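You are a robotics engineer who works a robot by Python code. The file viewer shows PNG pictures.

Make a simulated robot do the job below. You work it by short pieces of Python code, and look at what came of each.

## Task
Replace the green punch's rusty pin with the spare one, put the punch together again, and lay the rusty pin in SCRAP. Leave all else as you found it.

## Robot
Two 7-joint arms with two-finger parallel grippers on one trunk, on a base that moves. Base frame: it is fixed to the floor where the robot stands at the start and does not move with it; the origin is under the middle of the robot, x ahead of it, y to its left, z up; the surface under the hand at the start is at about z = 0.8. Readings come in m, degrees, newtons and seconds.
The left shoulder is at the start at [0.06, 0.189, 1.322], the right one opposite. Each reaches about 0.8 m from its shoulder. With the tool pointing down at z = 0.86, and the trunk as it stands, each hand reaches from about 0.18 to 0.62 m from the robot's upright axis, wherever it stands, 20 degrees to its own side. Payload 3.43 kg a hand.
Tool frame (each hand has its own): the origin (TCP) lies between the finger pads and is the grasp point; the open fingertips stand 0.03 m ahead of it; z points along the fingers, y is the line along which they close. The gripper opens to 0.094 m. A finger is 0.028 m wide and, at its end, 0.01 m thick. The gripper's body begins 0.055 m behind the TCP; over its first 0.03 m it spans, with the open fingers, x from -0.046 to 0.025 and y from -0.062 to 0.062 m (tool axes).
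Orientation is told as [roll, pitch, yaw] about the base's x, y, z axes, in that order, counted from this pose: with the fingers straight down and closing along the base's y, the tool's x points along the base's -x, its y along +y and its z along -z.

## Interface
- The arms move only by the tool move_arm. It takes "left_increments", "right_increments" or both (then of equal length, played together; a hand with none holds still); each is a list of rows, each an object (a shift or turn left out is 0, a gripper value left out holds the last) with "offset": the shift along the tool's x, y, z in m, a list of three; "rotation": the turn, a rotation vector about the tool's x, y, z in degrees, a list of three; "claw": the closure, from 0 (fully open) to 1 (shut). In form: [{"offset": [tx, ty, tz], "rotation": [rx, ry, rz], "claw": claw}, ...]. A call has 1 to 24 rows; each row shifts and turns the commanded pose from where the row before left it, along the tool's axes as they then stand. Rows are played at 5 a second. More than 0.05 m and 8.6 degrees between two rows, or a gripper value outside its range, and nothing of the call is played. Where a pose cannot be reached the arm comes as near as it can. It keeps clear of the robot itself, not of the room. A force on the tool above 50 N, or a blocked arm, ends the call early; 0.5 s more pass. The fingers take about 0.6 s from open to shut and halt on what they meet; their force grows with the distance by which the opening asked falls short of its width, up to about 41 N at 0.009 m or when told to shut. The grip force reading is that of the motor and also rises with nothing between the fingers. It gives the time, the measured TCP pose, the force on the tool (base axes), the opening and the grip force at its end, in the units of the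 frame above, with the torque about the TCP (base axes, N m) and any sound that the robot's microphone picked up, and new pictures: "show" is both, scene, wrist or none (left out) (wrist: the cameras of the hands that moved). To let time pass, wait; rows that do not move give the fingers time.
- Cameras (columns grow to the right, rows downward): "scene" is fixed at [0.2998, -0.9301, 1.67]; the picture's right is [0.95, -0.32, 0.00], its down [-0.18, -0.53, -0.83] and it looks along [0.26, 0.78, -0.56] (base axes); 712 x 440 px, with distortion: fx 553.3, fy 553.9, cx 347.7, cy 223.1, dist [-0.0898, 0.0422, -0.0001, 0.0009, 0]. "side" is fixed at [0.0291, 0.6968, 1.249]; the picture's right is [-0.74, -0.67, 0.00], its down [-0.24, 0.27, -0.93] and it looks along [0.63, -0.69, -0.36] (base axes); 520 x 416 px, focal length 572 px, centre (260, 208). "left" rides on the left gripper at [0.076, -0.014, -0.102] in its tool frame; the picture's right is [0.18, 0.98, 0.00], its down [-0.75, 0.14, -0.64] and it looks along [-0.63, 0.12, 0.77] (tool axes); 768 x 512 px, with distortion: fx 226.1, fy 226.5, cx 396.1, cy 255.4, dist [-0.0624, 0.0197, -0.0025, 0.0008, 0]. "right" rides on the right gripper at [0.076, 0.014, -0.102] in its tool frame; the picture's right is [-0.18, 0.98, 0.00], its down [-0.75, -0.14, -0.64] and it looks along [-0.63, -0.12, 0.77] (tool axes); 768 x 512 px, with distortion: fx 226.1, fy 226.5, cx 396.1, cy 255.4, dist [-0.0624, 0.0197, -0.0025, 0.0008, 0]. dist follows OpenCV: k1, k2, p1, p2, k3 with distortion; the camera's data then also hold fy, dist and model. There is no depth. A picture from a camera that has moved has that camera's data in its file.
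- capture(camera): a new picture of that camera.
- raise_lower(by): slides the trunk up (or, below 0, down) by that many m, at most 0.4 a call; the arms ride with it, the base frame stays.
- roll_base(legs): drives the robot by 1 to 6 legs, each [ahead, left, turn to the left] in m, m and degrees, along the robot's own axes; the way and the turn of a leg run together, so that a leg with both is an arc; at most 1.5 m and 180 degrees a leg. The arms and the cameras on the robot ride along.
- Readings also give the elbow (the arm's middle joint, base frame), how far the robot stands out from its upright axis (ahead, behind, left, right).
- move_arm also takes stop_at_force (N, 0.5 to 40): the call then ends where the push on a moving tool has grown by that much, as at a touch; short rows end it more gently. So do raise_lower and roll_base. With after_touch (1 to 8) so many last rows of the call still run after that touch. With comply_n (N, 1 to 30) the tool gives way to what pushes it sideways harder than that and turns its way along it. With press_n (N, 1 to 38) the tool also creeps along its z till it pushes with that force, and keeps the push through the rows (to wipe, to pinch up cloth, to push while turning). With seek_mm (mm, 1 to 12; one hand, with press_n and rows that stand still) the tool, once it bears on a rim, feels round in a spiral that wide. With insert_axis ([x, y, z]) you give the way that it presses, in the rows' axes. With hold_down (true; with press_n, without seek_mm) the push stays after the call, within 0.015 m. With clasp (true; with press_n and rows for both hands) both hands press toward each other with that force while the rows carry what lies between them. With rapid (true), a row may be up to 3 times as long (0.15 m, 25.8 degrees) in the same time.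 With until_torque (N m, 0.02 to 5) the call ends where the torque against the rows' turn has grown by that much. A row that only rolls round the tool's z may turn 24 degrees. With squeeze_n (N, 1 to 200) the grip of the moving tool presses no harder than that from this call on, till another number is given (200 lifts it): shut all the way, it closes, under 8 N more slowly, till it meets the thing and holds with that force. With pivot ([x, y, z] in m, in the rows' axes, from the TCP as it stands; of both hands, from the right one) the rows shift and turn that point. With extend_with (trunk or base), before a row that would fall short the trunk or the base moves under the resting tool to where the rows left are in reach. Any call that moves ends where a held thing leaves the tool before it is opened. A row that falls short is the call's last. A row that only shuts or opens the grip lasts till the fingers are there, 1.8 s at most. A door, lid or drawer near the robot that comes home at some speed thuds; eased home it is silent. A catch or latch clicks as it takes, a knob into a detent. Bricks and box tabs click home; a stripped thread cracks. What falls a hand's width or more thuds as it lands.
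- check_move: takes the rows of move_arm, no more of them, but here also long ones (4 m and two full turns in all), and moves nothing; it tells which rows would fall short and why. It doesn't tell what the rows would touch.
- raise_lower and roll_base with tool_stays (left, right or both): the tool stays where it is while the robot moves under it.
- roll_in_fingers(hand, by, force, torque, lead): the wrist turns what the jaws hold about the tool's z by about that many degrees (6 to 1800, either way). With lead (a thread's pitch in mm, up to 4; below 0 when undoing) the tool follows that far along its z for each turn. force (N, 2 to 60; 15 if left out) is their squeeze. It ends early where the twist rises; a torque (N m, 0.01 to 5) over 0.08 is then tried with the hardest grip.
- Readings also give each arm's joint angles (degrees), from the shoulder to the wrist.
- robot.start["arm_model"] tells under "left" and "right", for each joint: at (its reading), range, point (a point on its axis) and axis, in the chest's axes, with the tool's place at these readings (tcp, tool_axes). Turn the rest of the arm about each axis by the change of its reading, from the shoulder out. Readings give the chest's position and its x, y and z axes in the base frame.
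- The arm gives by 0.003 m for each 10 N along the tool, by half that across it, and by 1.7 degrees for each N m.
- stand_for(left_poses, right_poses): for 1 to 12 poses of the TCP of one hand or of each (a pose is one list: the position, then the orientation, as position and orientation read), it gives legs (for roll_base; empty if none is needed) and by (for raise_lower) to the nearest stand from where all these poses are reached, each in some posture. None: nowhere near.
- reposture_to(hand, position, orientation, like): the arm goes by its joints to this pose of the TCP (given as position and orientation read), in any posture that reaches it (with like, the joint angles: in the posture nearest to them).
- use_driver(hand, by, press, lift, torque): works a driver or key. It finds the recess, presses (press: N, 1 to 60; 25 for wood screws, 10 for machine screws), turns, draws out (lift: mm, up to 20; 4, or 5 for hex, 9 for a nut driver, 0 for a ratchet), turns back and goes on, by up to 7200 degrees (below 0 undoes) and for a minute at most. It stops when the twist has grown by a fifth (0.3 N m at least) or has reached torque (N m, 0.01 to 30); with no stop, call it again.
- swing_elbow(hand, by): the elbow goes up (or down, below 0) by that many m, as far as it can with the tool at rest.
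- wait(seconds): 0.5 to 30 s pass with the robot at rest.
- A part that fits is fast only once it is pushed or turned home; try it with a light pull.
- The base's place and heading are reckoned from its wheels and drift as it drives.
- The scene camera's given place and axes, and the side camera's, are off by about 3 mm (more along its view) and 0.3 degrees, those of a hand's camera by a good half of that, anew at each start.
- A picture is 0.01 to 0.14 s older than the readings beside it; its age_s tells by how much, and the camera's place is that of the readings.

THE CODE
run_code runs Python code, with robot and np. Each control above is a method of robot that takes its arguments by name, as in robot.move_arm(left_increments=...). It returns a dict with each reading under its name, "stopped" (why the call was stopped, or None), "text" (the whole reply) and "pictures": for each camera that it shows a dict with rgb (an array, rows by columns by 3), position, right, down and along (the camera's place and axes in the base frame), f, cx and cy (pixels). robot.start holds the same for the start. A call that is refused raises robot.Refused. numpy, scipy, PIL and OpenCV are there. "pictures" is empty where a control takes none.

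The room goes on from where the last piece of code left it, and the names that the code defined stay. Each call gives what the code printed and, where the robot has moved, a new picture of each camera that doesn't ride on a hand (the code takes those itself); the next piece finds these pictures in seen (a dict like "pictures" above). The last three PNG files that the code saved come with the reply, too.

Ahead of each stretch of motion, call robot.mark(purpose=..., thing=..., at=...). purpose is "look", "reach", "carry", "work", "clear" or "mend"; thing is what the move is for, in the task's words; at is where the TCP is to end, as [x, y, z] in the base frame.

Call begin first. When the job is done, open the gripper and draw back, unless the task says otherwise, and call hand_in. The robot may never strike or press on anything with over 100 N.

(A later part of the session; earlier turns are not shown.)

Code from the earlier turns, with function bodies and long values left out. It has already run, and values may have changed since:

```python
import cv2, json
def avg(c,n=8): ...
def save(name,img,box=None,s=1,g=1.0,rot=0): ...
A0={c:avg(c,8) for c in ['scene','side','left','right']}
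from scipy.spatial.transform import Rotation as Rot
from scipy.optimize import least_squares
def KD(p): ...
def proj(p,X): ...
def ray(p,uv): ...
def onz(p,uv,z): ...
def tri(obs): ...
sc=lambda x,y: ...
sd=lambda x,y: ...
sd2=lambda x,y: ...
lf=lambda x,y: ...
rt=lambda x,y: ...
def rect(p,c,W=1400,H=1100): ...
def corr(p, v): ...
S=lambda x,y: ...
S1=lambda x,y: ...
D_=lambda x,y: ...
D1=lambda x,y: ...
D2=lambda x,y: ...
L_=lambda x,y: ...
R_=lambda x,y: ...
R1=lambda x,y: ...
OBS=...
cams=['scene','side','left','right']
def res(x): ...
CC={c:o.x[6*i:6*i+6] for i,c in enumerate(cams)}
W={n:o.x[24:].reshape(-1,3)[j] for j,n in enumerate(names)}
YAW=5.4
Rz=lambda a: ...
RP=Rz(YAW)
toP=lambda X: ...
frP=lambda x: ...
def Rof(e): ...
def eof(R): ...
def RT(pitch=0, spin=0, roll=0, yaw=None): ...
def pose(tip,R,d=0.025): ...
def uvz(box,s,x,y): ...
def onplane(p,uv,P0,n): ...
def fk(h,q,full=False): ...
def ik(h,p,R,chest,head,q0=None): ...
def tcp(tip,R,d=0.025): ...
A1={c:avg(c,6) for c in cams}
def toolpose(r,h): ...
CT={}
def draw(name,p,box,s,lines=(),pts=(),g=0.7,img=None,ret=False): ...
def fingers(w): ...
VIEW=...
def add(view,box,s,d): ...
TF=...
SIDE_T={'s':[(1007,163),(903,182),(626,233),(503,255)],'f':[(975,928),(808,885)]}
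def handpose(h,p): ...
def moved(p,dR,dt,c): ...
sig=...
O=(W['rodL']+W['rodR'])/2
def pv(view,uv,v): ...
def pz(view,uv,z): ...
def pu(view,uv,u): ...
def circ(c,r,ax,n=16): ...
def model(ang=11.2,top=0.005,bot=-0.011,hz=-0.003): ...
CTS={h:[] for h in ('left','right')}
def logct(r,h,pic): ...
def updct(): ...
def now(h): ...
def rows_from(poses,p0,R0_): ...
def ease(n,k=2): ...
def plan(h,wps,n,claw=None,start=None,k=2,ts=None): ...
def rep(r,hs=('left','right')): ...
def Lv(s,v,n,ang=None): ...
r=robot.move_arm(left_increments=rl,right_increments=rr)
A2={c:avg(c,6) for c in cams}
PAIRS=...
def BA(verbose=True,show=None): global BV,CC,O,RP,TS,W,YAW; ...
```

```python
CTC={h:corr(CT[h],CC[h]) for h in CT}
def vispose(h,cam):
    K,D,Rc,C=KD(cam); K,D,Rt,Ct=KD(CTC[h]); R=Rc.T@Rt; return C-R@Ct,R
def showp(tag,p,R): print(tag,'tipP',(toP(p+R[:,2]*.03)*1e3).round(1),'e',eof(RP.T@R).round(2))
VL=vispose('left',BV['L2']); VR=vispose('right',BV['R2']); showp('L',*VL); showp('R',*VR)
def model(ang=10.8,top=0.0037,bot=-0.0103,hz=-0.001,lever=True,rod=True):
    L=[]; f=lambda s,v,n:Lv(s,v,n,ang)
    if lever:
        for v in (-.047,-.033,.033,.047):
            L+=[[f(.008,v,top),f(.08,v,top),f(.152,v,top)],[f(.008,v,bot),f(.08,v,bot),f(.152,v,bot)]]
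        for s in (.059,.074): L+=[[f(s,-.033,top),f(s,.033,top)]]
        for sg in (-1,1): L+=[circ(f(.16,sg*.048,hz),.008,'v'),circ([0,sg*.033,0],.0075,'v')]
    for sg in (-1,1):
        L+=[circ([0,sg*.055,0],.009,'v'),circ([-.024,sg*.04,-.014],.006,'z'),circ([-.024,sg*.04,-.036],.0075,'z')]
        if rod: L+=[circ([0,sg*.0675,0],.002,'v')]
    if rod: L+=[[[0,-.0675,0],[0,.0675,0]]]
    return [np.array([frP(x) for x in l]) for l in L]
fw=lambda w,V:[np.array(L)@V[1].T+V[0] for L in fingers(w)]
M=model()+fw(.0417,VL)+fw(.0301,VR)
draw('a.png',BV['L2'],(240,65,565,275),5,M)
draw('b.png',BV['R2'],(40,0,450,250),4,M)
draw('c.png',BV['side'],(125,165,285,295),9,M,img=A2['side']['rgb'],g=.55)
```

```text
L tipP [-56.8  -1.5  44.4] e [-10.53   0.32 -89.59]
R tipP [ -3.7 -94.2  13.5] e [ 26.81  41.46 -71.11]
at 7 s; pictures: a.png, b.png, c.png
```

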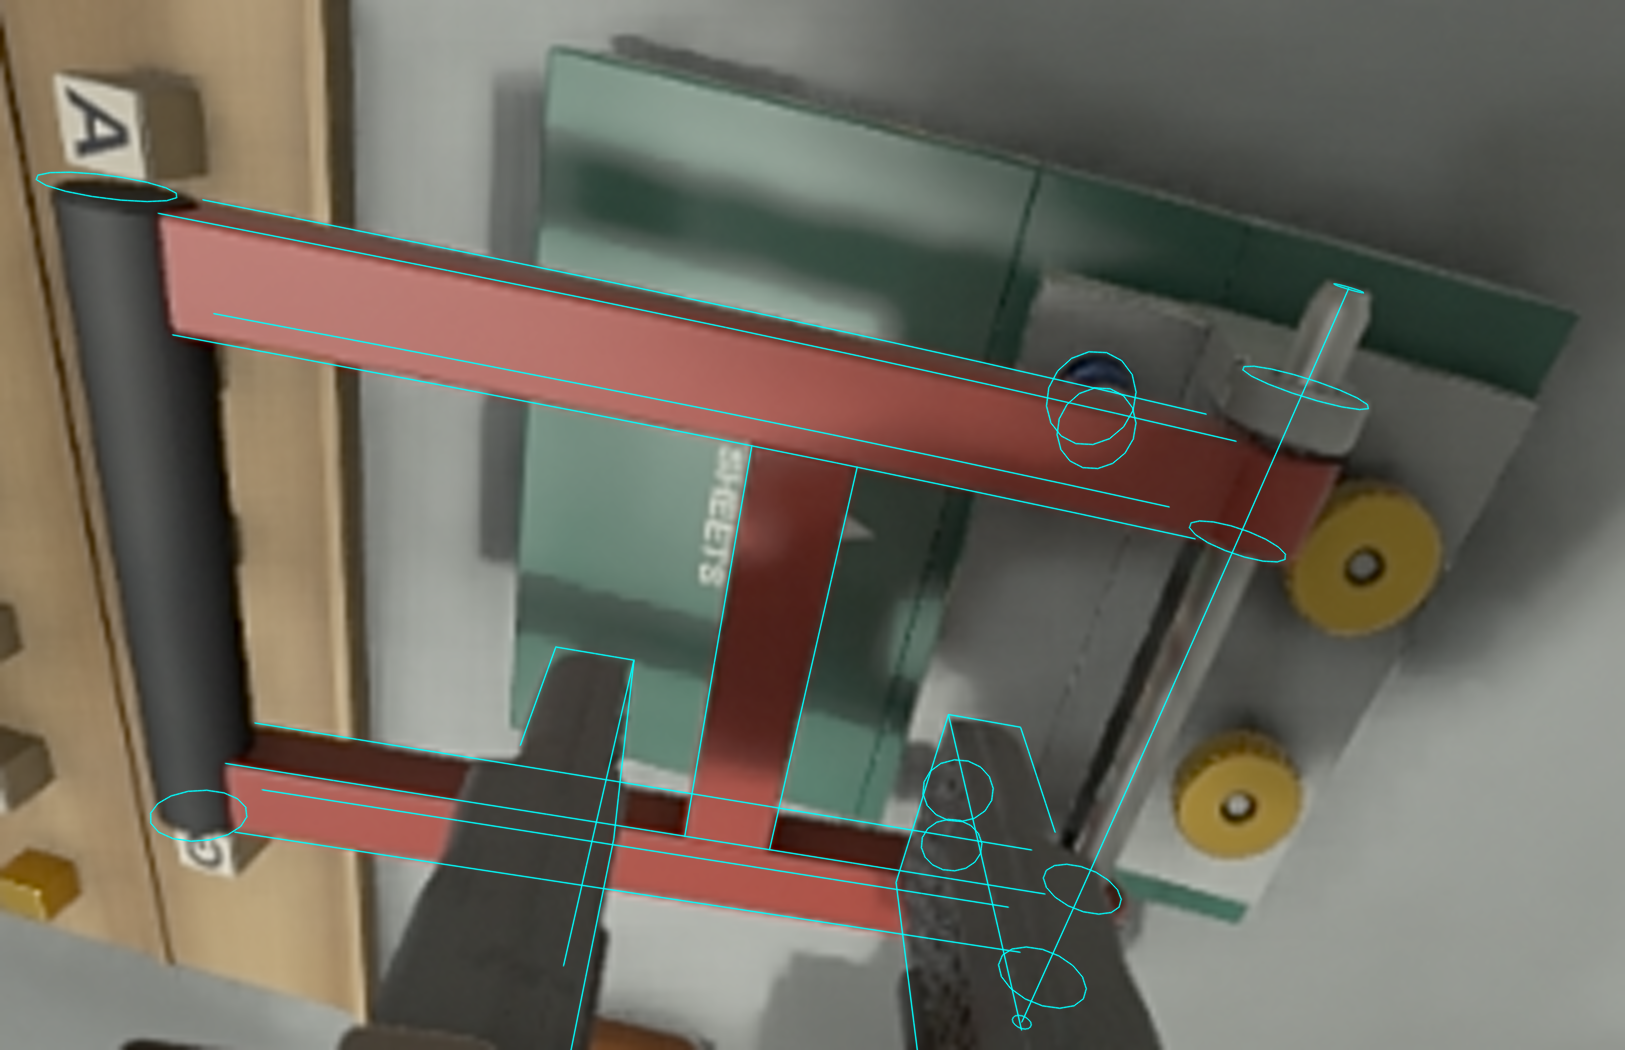

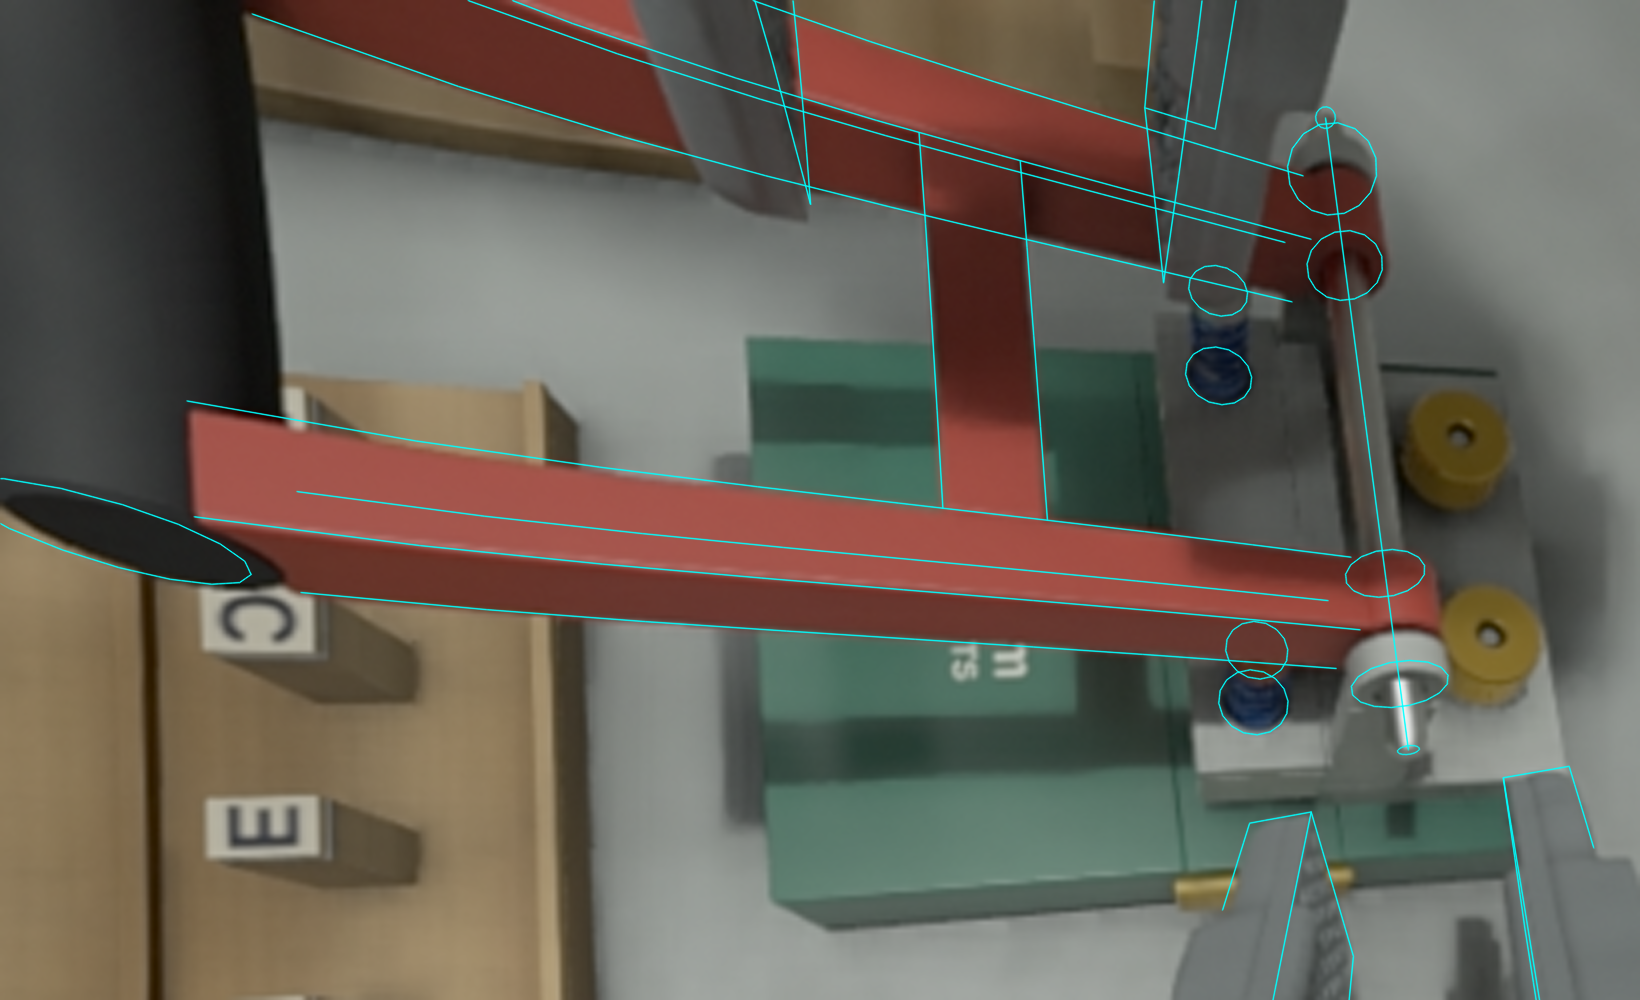

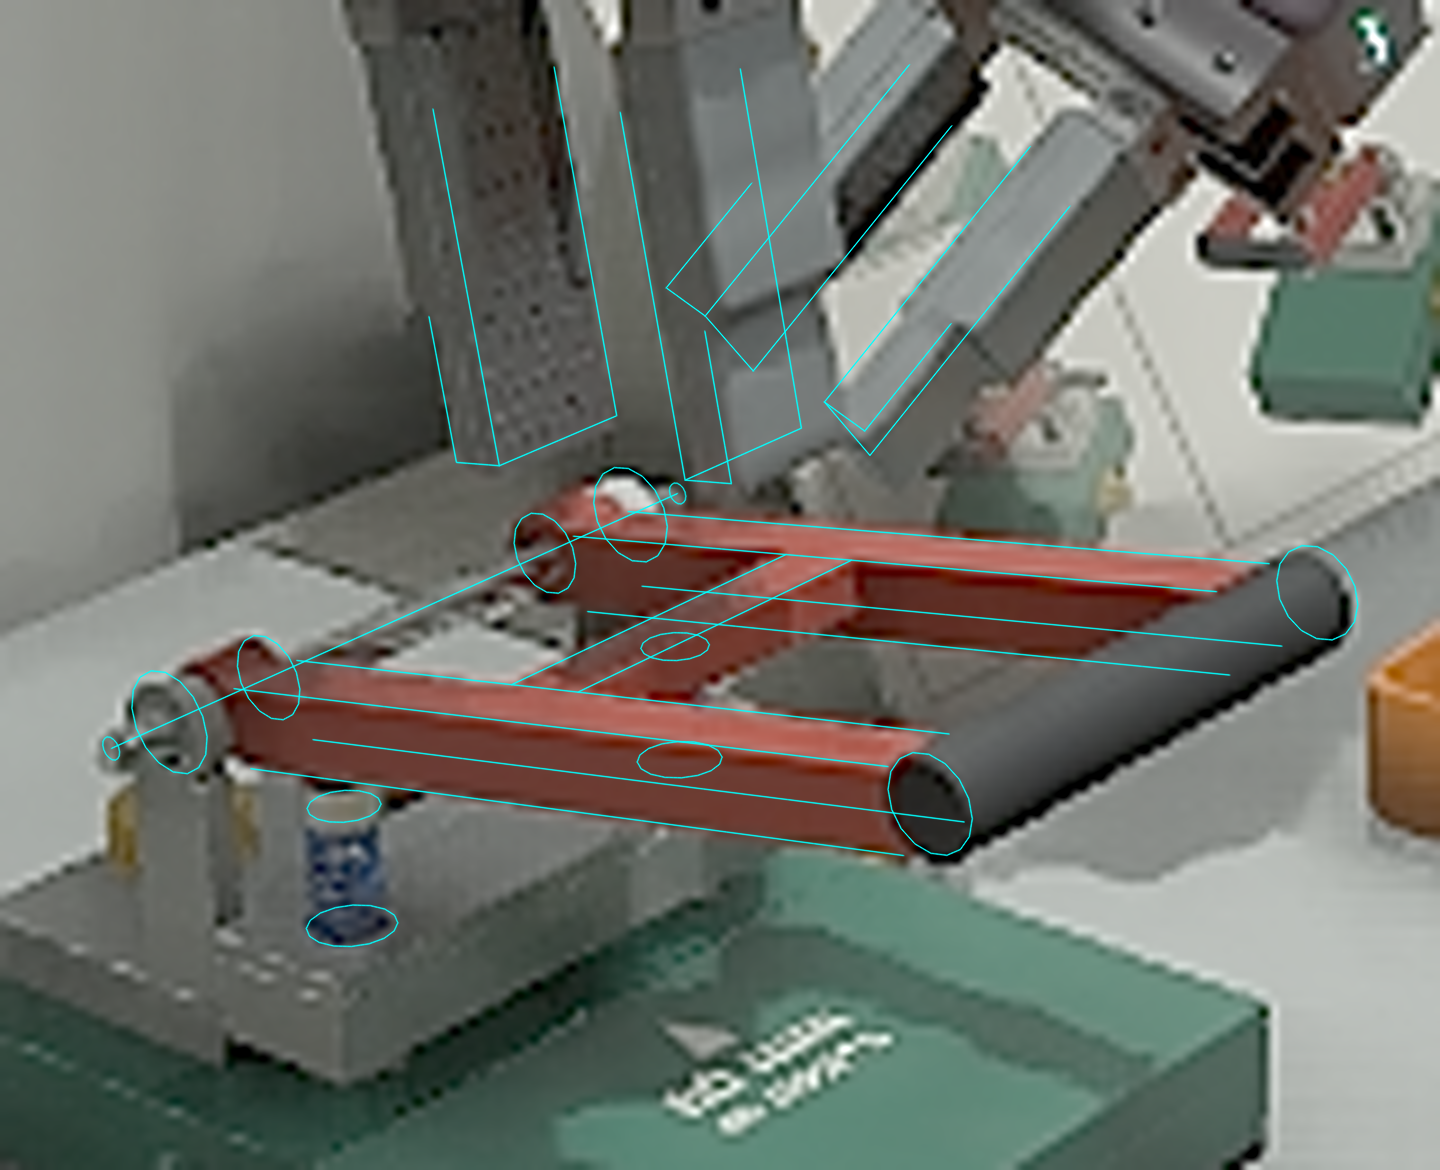

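```python
ANG=10.5
Rl=RT(-ANG,-90); Rr=RT(20,-90,45)
gl=frP(Lv(.0665,0,-.007))-Rl[:,2]*.03
gr=frP([0,-.057,-.0005])-Rr@[.014,0,.03]
K2={h:now(h) for h in CT}
rl=plan('left',[(gl,Rl)],5,claw=.72,start=VL,k=1)
rr=plan('right',[(gr,Rr)],5,claw=.82,start=VR,k=1)
r=robot.move_arm(left_increments=rl,right_increments=rr)
rep(r)
A3={c:avg(c,6) for c in cams}
# camera predicted from the commanded pose, and from the readings
def camat(h,p,R,pic):
    K,D,Rt,Ct=KD(CTC[h]); q=dict(pic); q['position']=p+R@Ct; q['right'],q['down'],q['along']=Rt@R.T; return q
def carry(V,Ka,Kb):
    return V[0]+V[1]@Ka[1].T@(Kb[0]-Ka[0]),V[1]@Ka[1].T@Kb[1]
K3={h:now(h) for h in CT}
VL3=carry(VL,K2['left'],K3['left']); VR3=carry(VR,K2['right'],K3['right'])
showp('L want',gl,Rl);showp('L read',*VL3);showp('R want',gr,Rr);showp('R read',*VR3)
M=model(10.5,.004,-.01,-.002)
draw('a.png',camat('left',*VL3,A3['left']),(180,0,620,275),3.6,M)
draw('b.png',camat('right',*VR3,A3['right']),(170,0,470,300),5,M)
draw('c.png',BV['side'],(125,165,285,295),9,fw(r['left_opening'],VL3)+fw(r['right_opening'],VR3),img=A3['side']['rgb'],g=.55)
```

```text
left rows 5 max step 0.0101 0.13
right rows 5 max step 0.0091 0.12
t 8.2 stopped None
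 > left joints allow a turn about the tool's z of: [90.0, -250.0]
 > right joints allow a turn about the tool's z of: [190.0, -190.0]
left tipP [-68.6  -1.    5.1] e [-10.75  -0.21 -90.  ] F [-0.7  0.2  0.6] T [ 0.01 -0.   -0.01] open 0.0259 gf 0.0 q [-14.7, 60.4, 24.1, 81.7, 9.5, 24.1, -78.8]
right tipP [  2.5 -65.4 -12.1] e [ 27.54  41.7  -71.23] F [-2.8 -3.8  4. ] T [ 0.13 -0.    0.06] open 0.0168 gf 0.1 q [-6.5, 70.0, 38.6, 59.5, 99.7, 45.5, -11.9]
trunk [-0.894, 0.096]
L want tipP [-66.7  -0.    5.2] e [-10.5   0.  -90. ]
L read tipP [-66.8   0.2   3.9] e [-10.74  -0.13 -90.07]
R want tipP [  3.4 -66.9  -9.8] e [ 27.24  41.64 -71.12]
R read tipP [  2.4 -67.2 -11.1] e [ 27.44  41.55 -71.03]
at 8 s; pictures: scene, side, a.png, b.png, c.png
```

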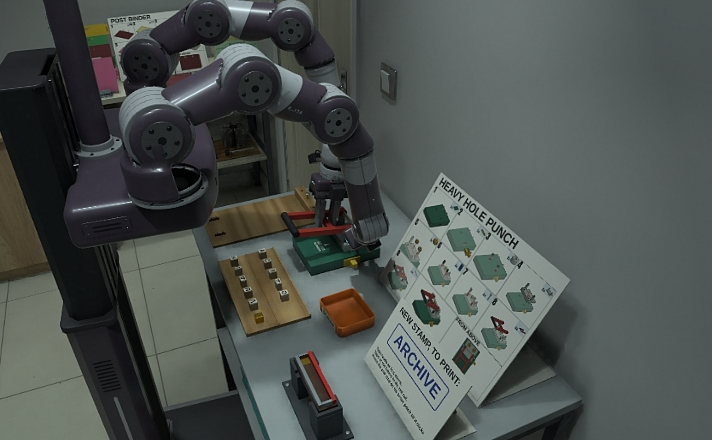

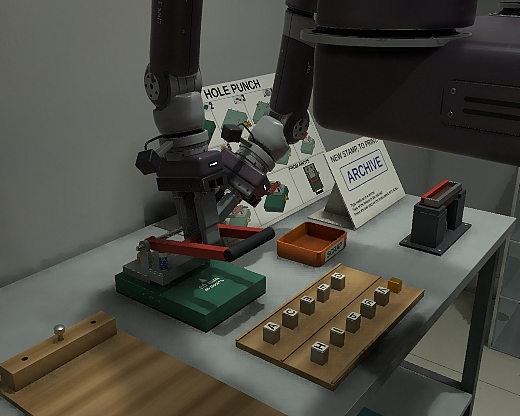

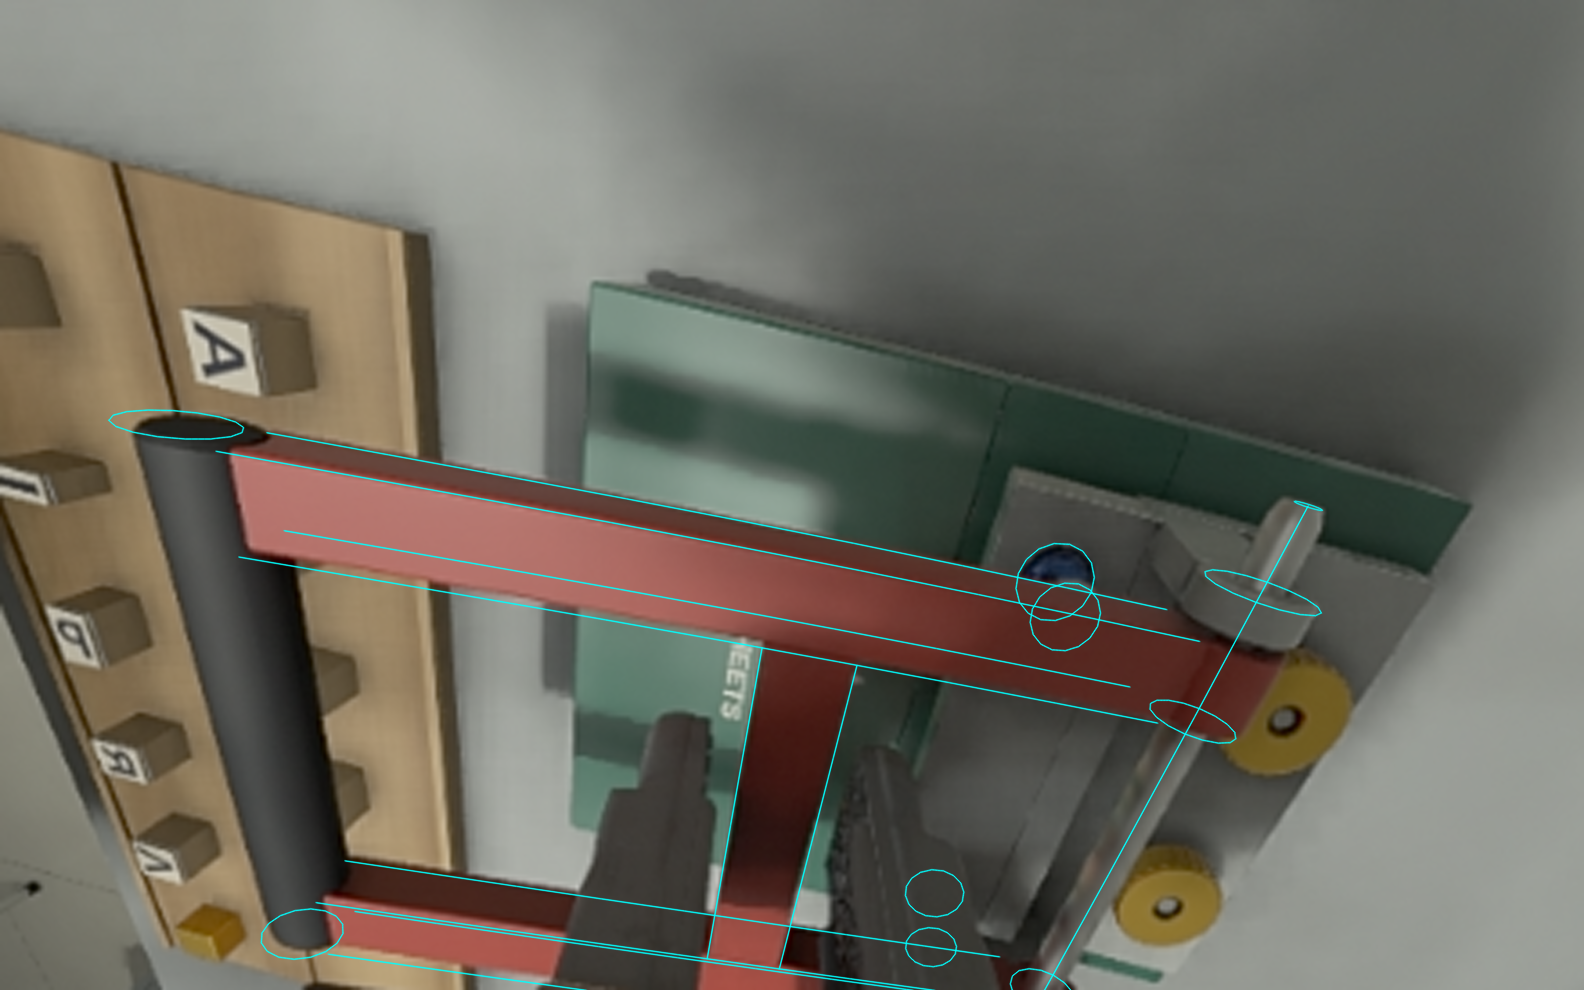

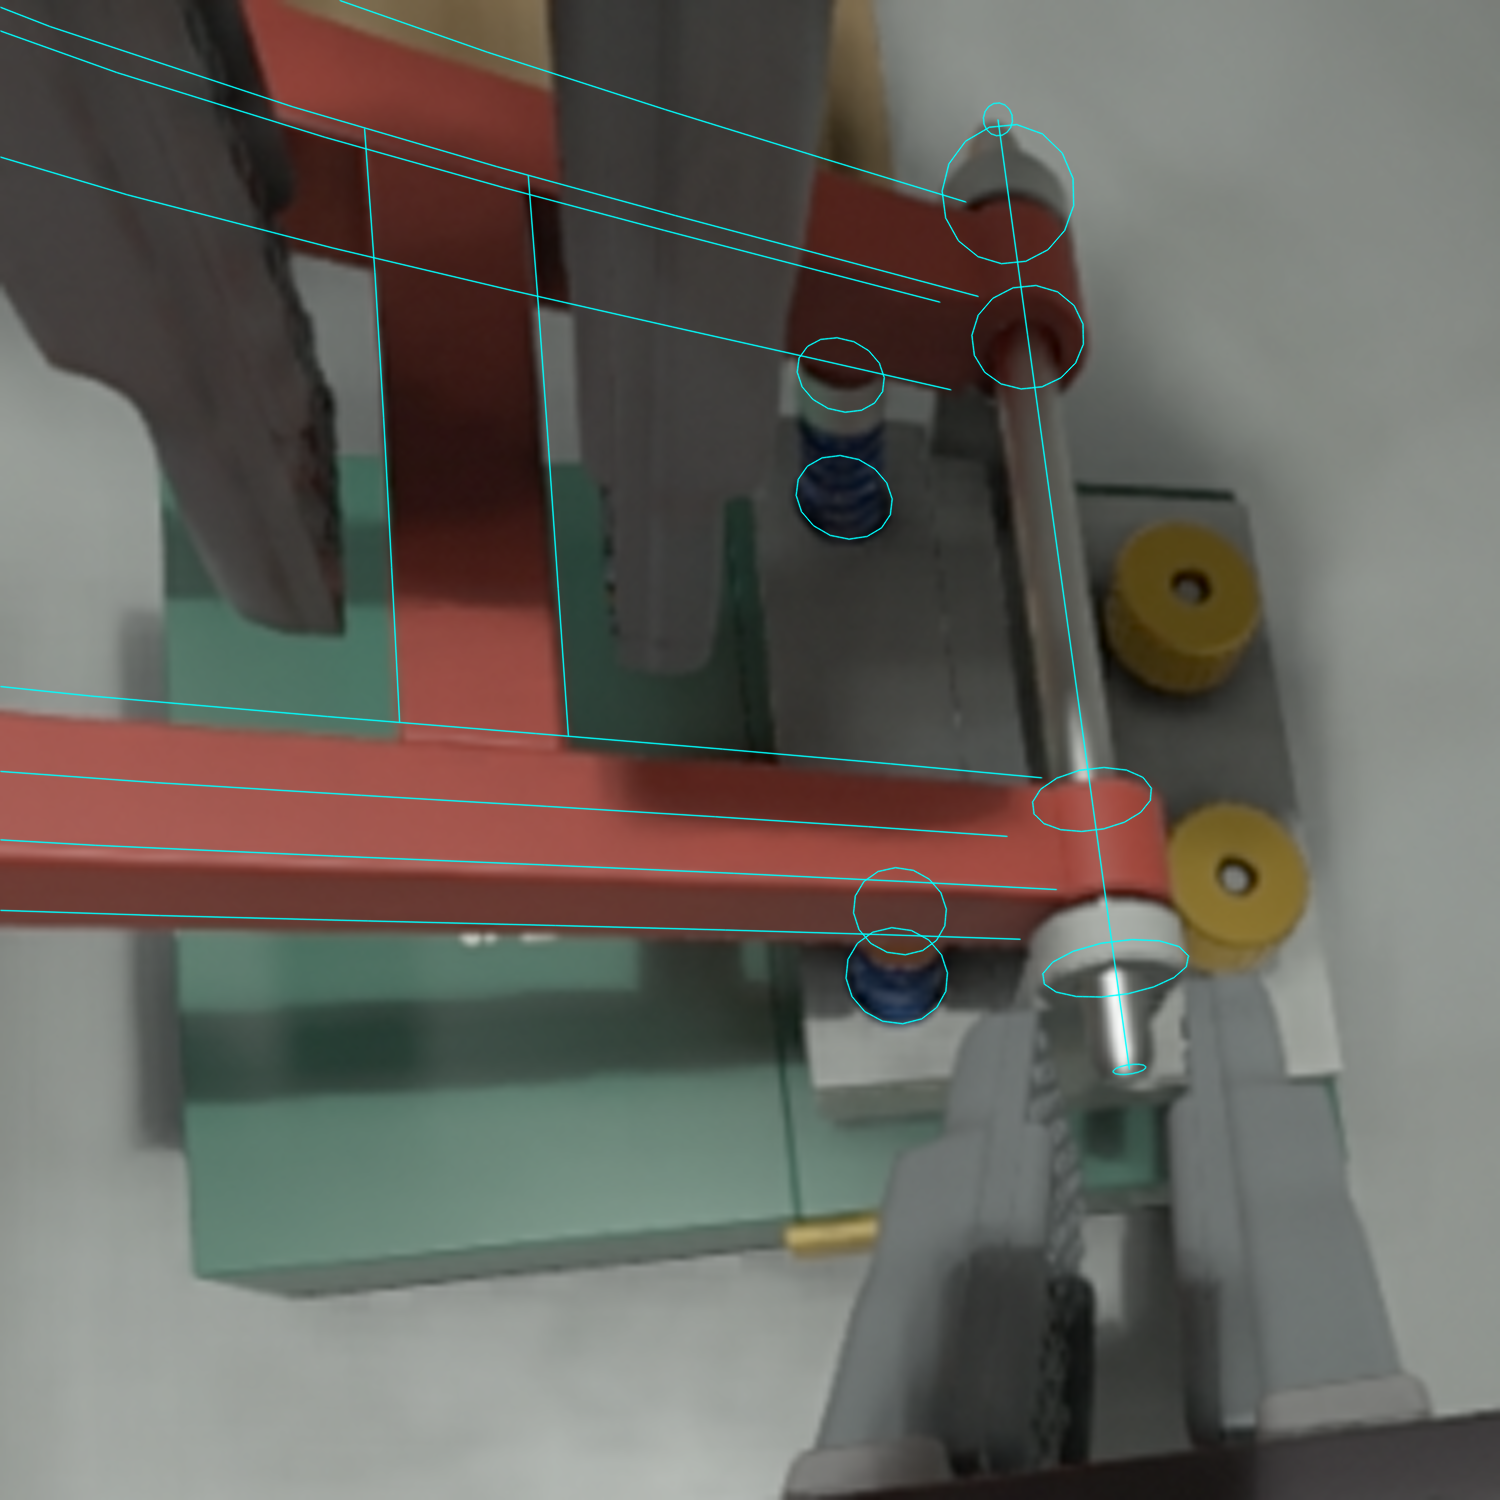

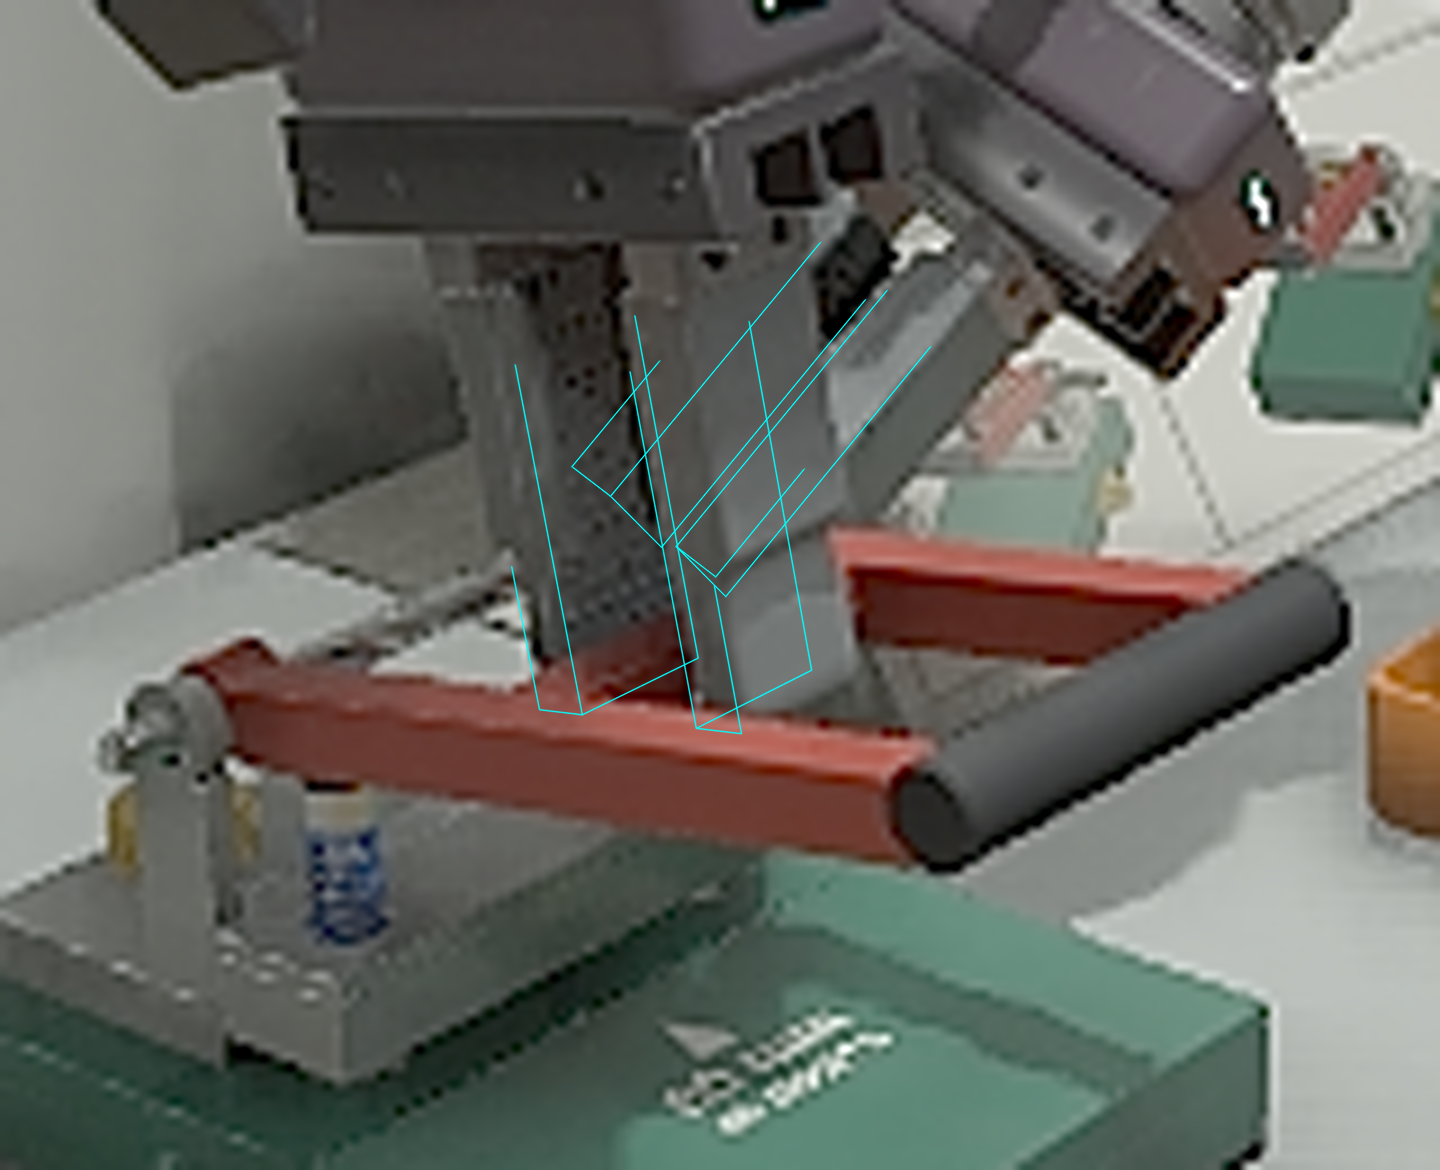

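```python
def shift(a,b,box):
    ga=a[box[1]:box[3],box[0]:box[2]].mean(2).astype(np.float32); gb=b[box[1]-6:box[3]+6,box[0]-6:box[2]+6].mean(2).astype(np.float32)
    Wm=np.float32([[1,0,6],[0,1,6]])
    try: cc,Wm=cv2.findTransformECC(ga,gb,Wm,cv2.MOTION_TRANSLATION,(3,100,1e-6),None,1)
    except Exception as e: return None
    return (Wm[:,2]-6).round(2),round(cc,3)
SB={'handleL':(220,243,238,264),'handleR':(262,224,278,242),'postL':(134,238,153,256),'basecorner':(196,308,216,335),'basefar':(111,270,124,294),'pinL':(156,250,170,272)}
for k,b in SB.items(): print(k,[shift(A0['side']['rgb'],A['side']['rgb'],b) for A in (A1,A2,A3)])
im=np.concatenate([A['side']['rgb'][215:290,125:285] for A in (A0,A2,A3)],0)
save('a.png',im,s=7,g=.6)
save('b.png',A3['right']['rgb'],(345,160,445,260),s=12,g=.8)
save('c.png',A3['scene']['rgb'],(270,180,400,290),s=10,g=.6)
```

```text
handleL [(array([-0.02,  0.15], dtype=float32), 0.973), (array([0.04, 0.17], dtype=float32), 0.754), (array([0.09, 1.37], dtype=float32), 0.723)]
handleR [(array([-0.02, -0.02], dtype=float32), 0.997), (array([0.03, 0.14], dtype=float32), 0.982), (array([0.12, 0.88], dtype=float32), 0.93)]
postL [(array([ 0.02, -0.06], dtype=float32), 0.991), (array([-0.05, -0.15], dtype=float32), 0.63), (array([-0.  , -0.16], dtype=float32), 0.63)]
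basecorner [(array([0.01, 0.01], dtype=float32), 0.993), (array([ 0.02, -0.01], dtype=float32), 0.985), (array([ 0.02, -0.05], dtype=float32), 0.985)]
basefar [(array([0., 0.], dtype=float32), 0.999), (array([-0.01,  0.07], dtype=float32), 0.888), (array([ 0.03, -0.08], dtype=float32), 0.941)]
pinL [(array([-0.  , -0.05], dtype=float32), 0.988), (array([ 0.15, -0.01], dtype=float32), 0.685), (array([0.13, 0.03], dtype=float32), 0.516)]
at 8 s; pictures: a.png, b.png, c.png
```

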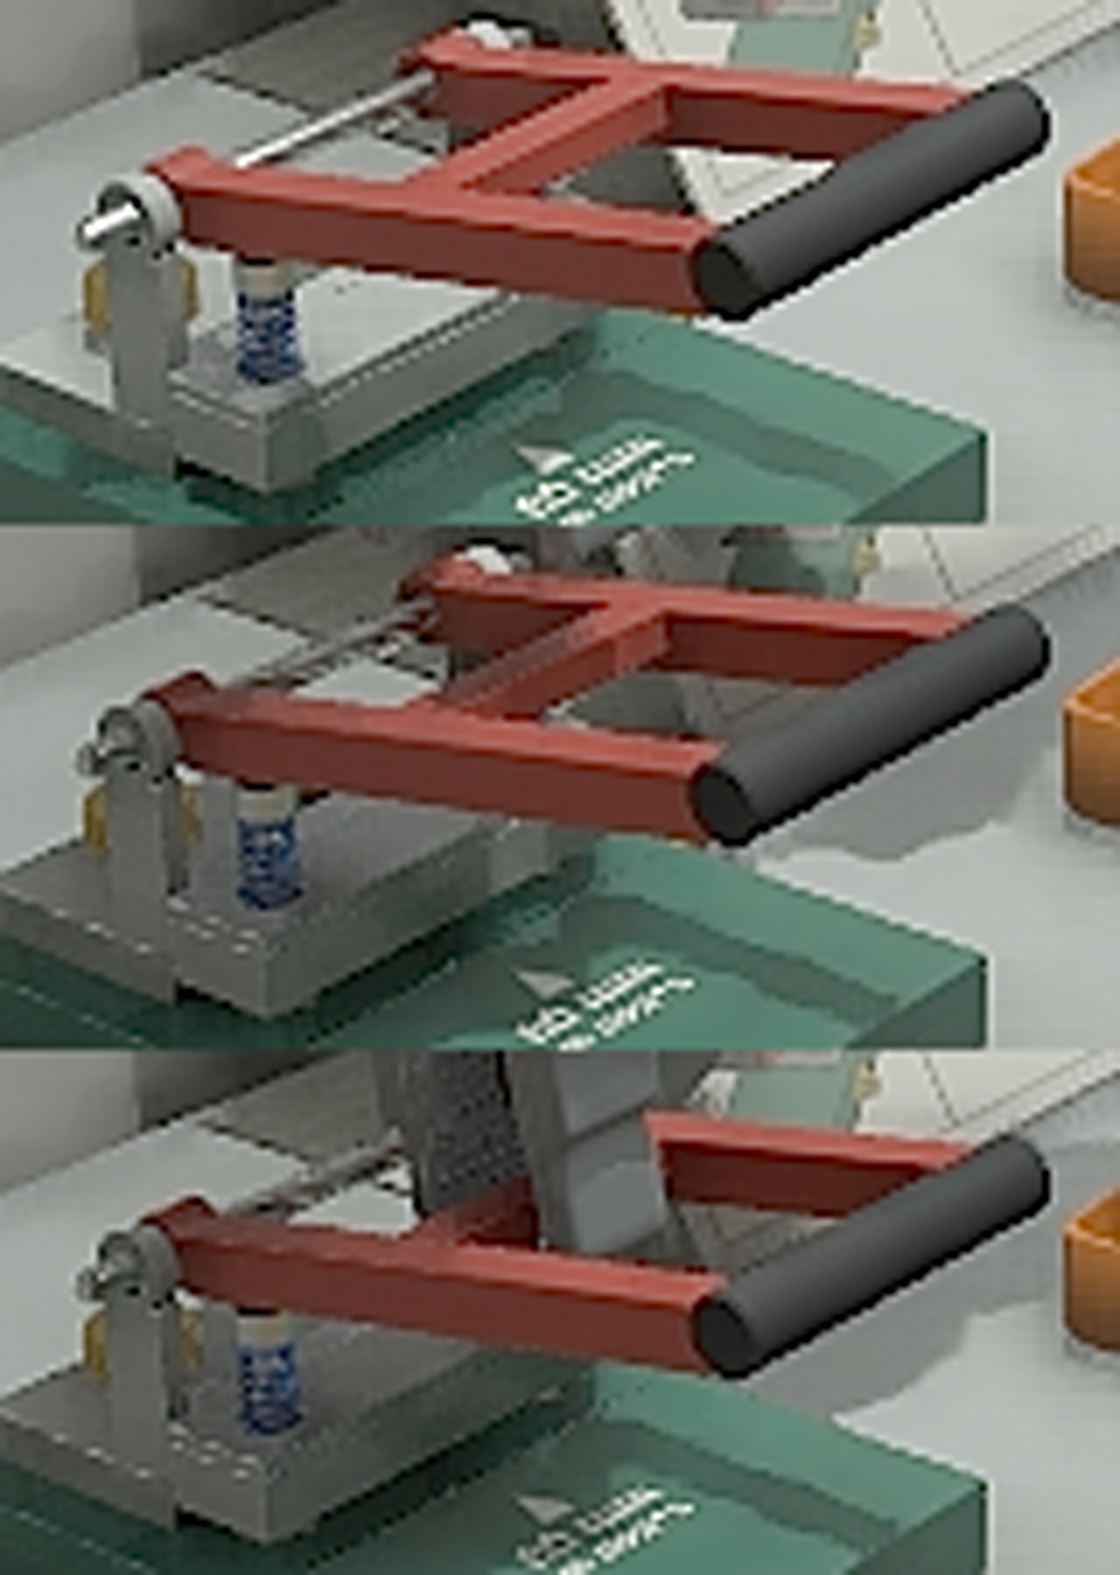

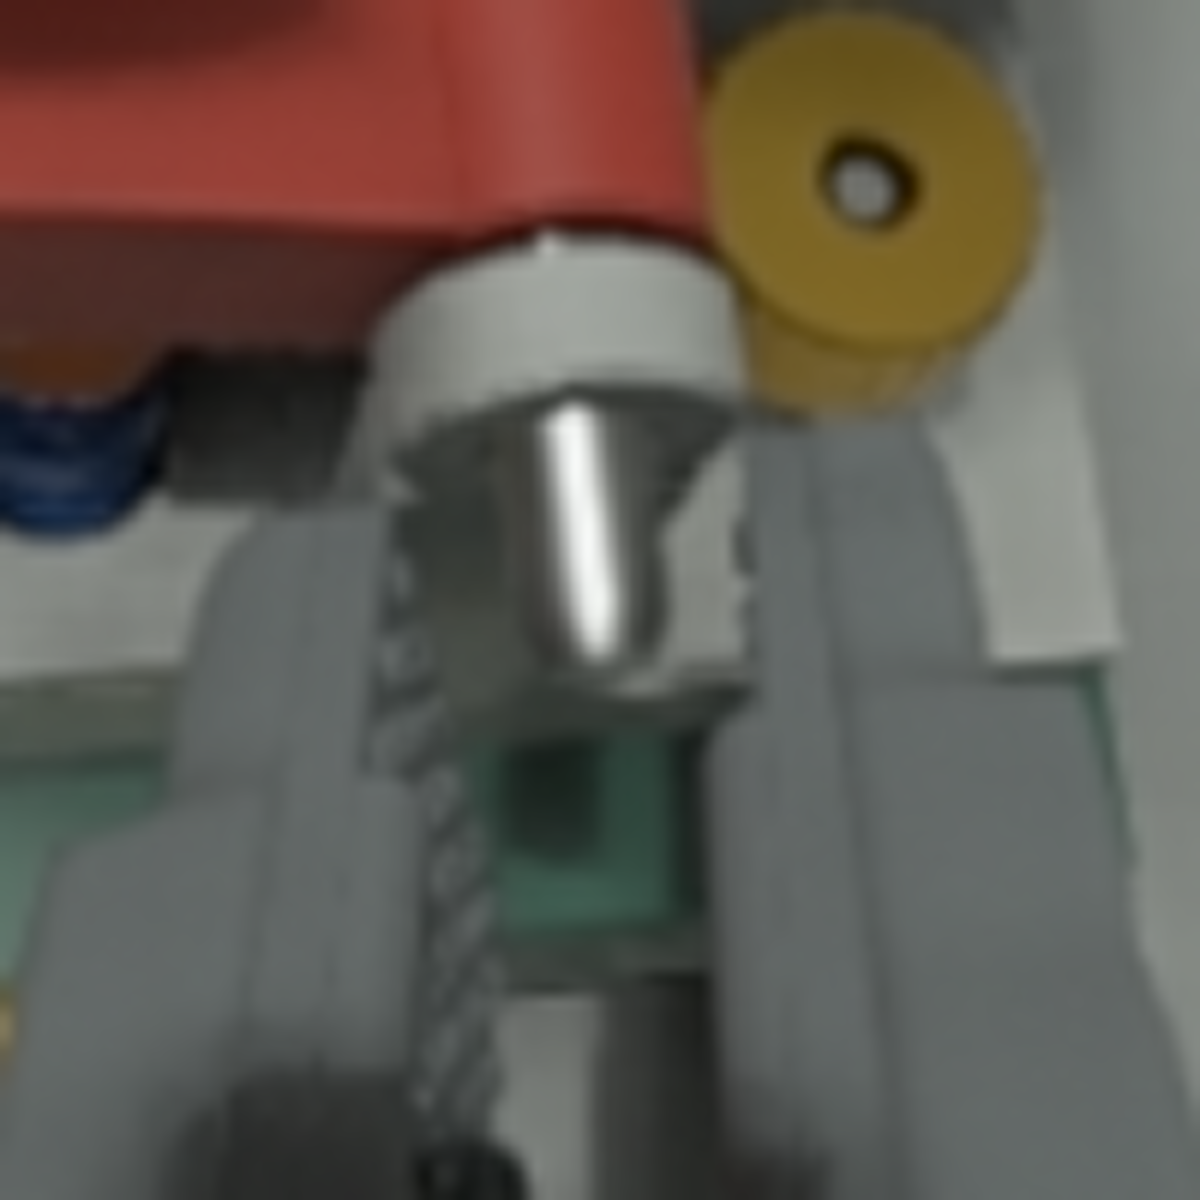

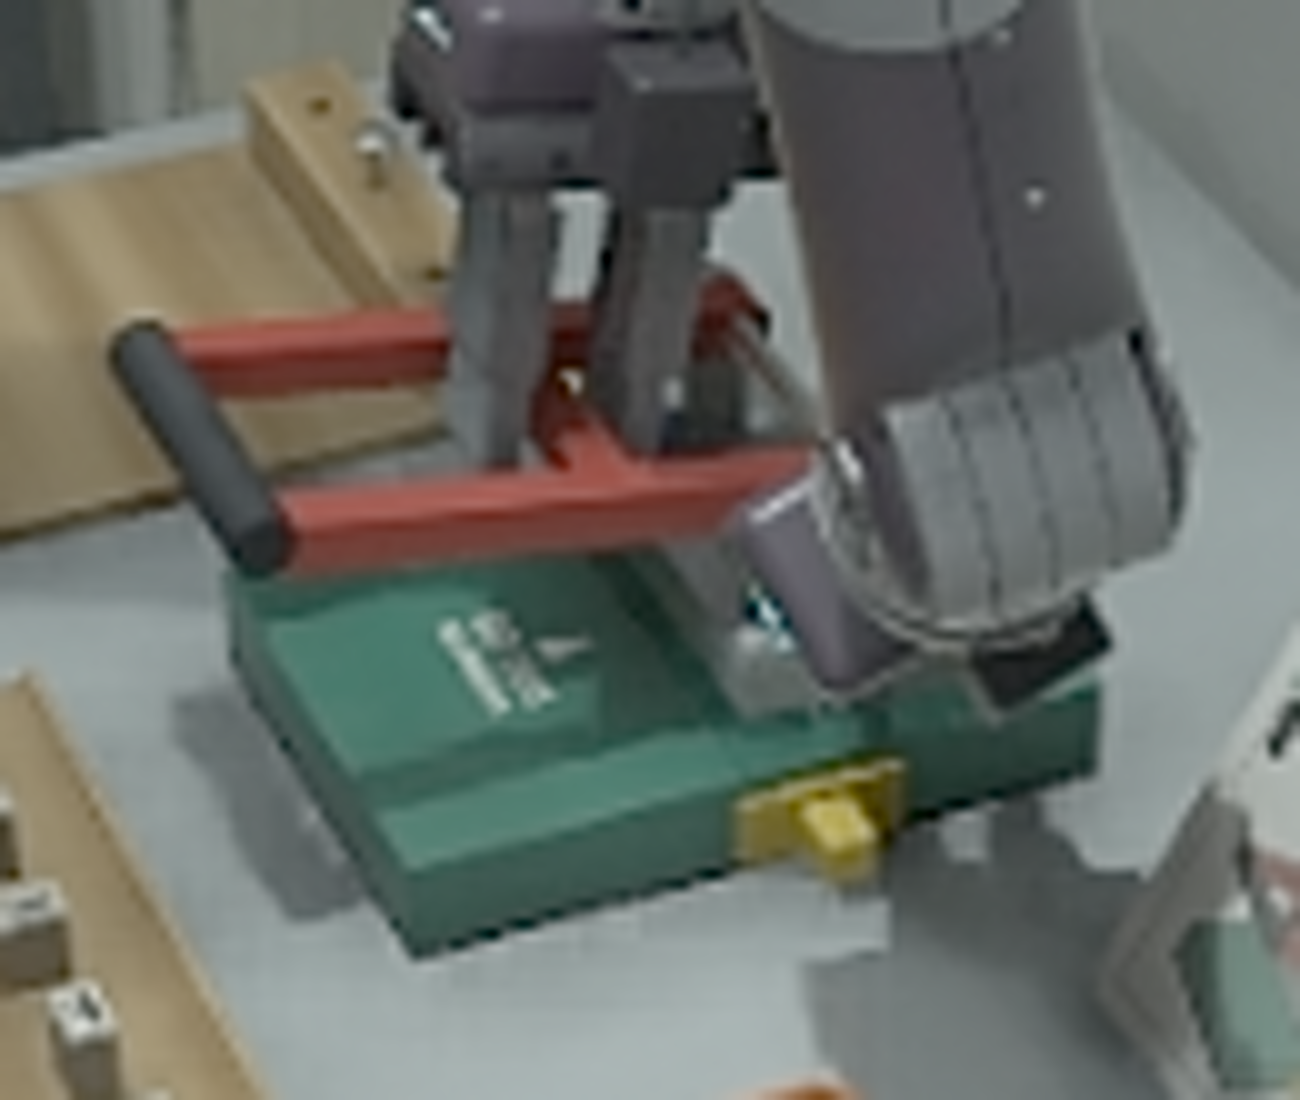

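```python
def ortho(p,img,X,rad,res=.00025):
    n=int(round(rad/res)); g=np.arange(-n,n+1)*res; U,V=np.meshgrid(g,g)
    Q=X+U.reshape(-1,1)*RP[:,0]+V.reshape(-1,1)*RP[:,1]; uv=proj(p,Q).reshape(2*n+1,2*n+1,2).astype(np.float32)
    return cv2.remap((np.asarray(img,np.float32)/255)**.6,uv[...,0],uv[...,1],cv2.INTER_CUBIC,borderMode=cv2.BORDER_REPLICATE)
FEAT={'nutL':(.007,['L2','R2']),'nutR':(.007,['L2','R2']),'bnlt':(.007,['L2','R2']),'bnrt':(.007,['R2','R1']),'bflt':(.007,['L2']),'hfl':(.006,['L2']),'hnr':(.006,['R2']),
 'H':(.008,['L2']),'I':(.007,['L2']),'P':(.008,['L2']),'R':(.008,['L2']),'V':(.008,['L2']),'A':(.008,['L2','R1']),'C':(.008,['R1']),'E':(.008,['R1']),'G':(.008,['R1']),'holeL':(.008,['L1']),'holeR':(.008,['L1']),'rackNLt':(.007,['L1']),'rackNRt':(.007,['L1'])}
def pnp(h,V,pic,obs,sp=.003,sr=.25):
    def mk(x): return V[0]+x[:3],Rot.from_rotvec(x[3:]).as_matrix()@V[1]
    X=np.array([o[0] for o in obs]); uv=np.array([o[1] for o in obs])
    f=lambda x:np.r_[((proj(camat(h,*mk(x),pic),X)-uv)/.4).ravel(),x[:3]/sp,x[3:]/np.radians(sr)]
    o=least_squares(f,np.zeros(6),x_scale=1e-3,loss='soft_l1'); o=least_squares(f,o.x,x_scale=1e-3,loss='cauchy',f_scale=1.5)
    return mk(o.x),(o.fun[:-6].reshape(-1,2)*.4)
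def locate(h,V,pic,skip=(),extra=(),search=.005,verbose=True,thr=.75):
    cam=camat(h,*V,pic); obs=[];nm=[]
    for n,(rad,refs) in FEAT.items():
        if n in skip: continue
        X=W[n]; 
        if (X-cam['position'])@cam['along']<0.4*np.linalg.norm(X-cam['position']): continue
        uv=proj(cam,X)[0]
        if not(8<uv[0]<760 and 8<uv[1]<504): continue
        cur=ortho(cam,pic['rgb'],X,rad+search); best=None
        for v in refs:
            t=ortho(BV[v],VIEW[v][1]['rgb'],X,rad); m=cv2.matchTemplate(cur,t,cv2.TM_CCOEFF_NORMED); _,mx,_,loc=cv2.minMaxLoc(m)
            if best is None or mx>best[0]: best=(mx,(np.array(loc)-(m.shape[0]-1)/2)*.00025)
        if best[0]>thr and np.abs(best[1]).max()<search-.0002:
            obs.append((X,proj(cam,X+RP[:,:2]@best[1])[0])); nm.append(n)
    for i,e in enumerate(extra): obs.append(e); nm.append('x%d'%i)
    V2,res=pnp(h,V,pic,obs)
    if verbose: print({n:r_.round(1).tolist() for n,r_ in zip(nm,res)}); showp(h+' seen',*V2)
    return V2
VL3=locate('left',VL3,A3['left']); VR3=locate('right',VR3,A3['right'])
print('right corner',toP(VR3[0]+VR3[1]@[.014,0,.03])*1e3)
cL=camat('left',*VL3,A3['left']); cR=camat('right',*VR3,A3['right'])
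print('rod pts in right tool',[(VR3[1].T@(frP([0,v,-.0005])-VR3[0])*1e3).round(1) for v in (-.0675,-.057,.0675)])
print('rod dir in right tool',VR3[1].T@RP[:,1])
print('bar in left tool',[(VL3[1].T@(frP(Lv(.0665,v,.004,10.1))-VL3[0])*1e3).round(1) for v in (-.033,.033)])
M=model(10.1,.004,-.01,-.002)
draw('a.png',cL,(340,100,620,280),5.5,M+fw(.0259,VL3))
draw('b.png',cR,(345,160,445,260),12,M+fw(.0168,VR3))
```

```text
{'nutL': [-0.1, -0.2], 'nutR': [0.1, 0.1], 'bnlt': [-0.2, -0.1], 'bnrt': [0.5, 2.0], 'bflt': [-0.2, -0.1], 'hfl': [2.7, 1.4], 'H': [-0.0, 0.0], 'I': [-0.1, -0.1], 'P': [-0.1, -0.2], 'R': [-0.0, -0.0], 'V': [0.1, -0.0], 'A': [0.1, 0.1]}
left seen tipP [-66.8   0.2   5.3] e [-10.8   -0.11 -90.08]
{'nutL': [-0.2, -0.2], 'nutR': [0.3, -0.2], 'bnrt': [0.2, 1.8], 'bflt': [-0.1, 0.3], 'hnr': [-0.6, 0.8], 'A': [0.0, -0.5], 'E': [0.1, -0.1], 'G': [0.0, 0.1]}
right seen tipP [  3.  -66.2 -11.3] e [ 27.35  41.71 -71.23]
right corner [ -0.41   -56.3358  -2.0312]
rod pts in right tool [array([ 7. ,  1. , 21.2]), array([14.5,  0.9, 28.6]), array([102.4,   0.5, 116.7])]
rod dir in right tool [ 0.7068 -0.0036  0.7074]
bar in left tool [array([-33.2,   0.1,  19.5]), array([32.8, -0. , 19.4])]
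at 8 s; pictures: a.png, b.png
```

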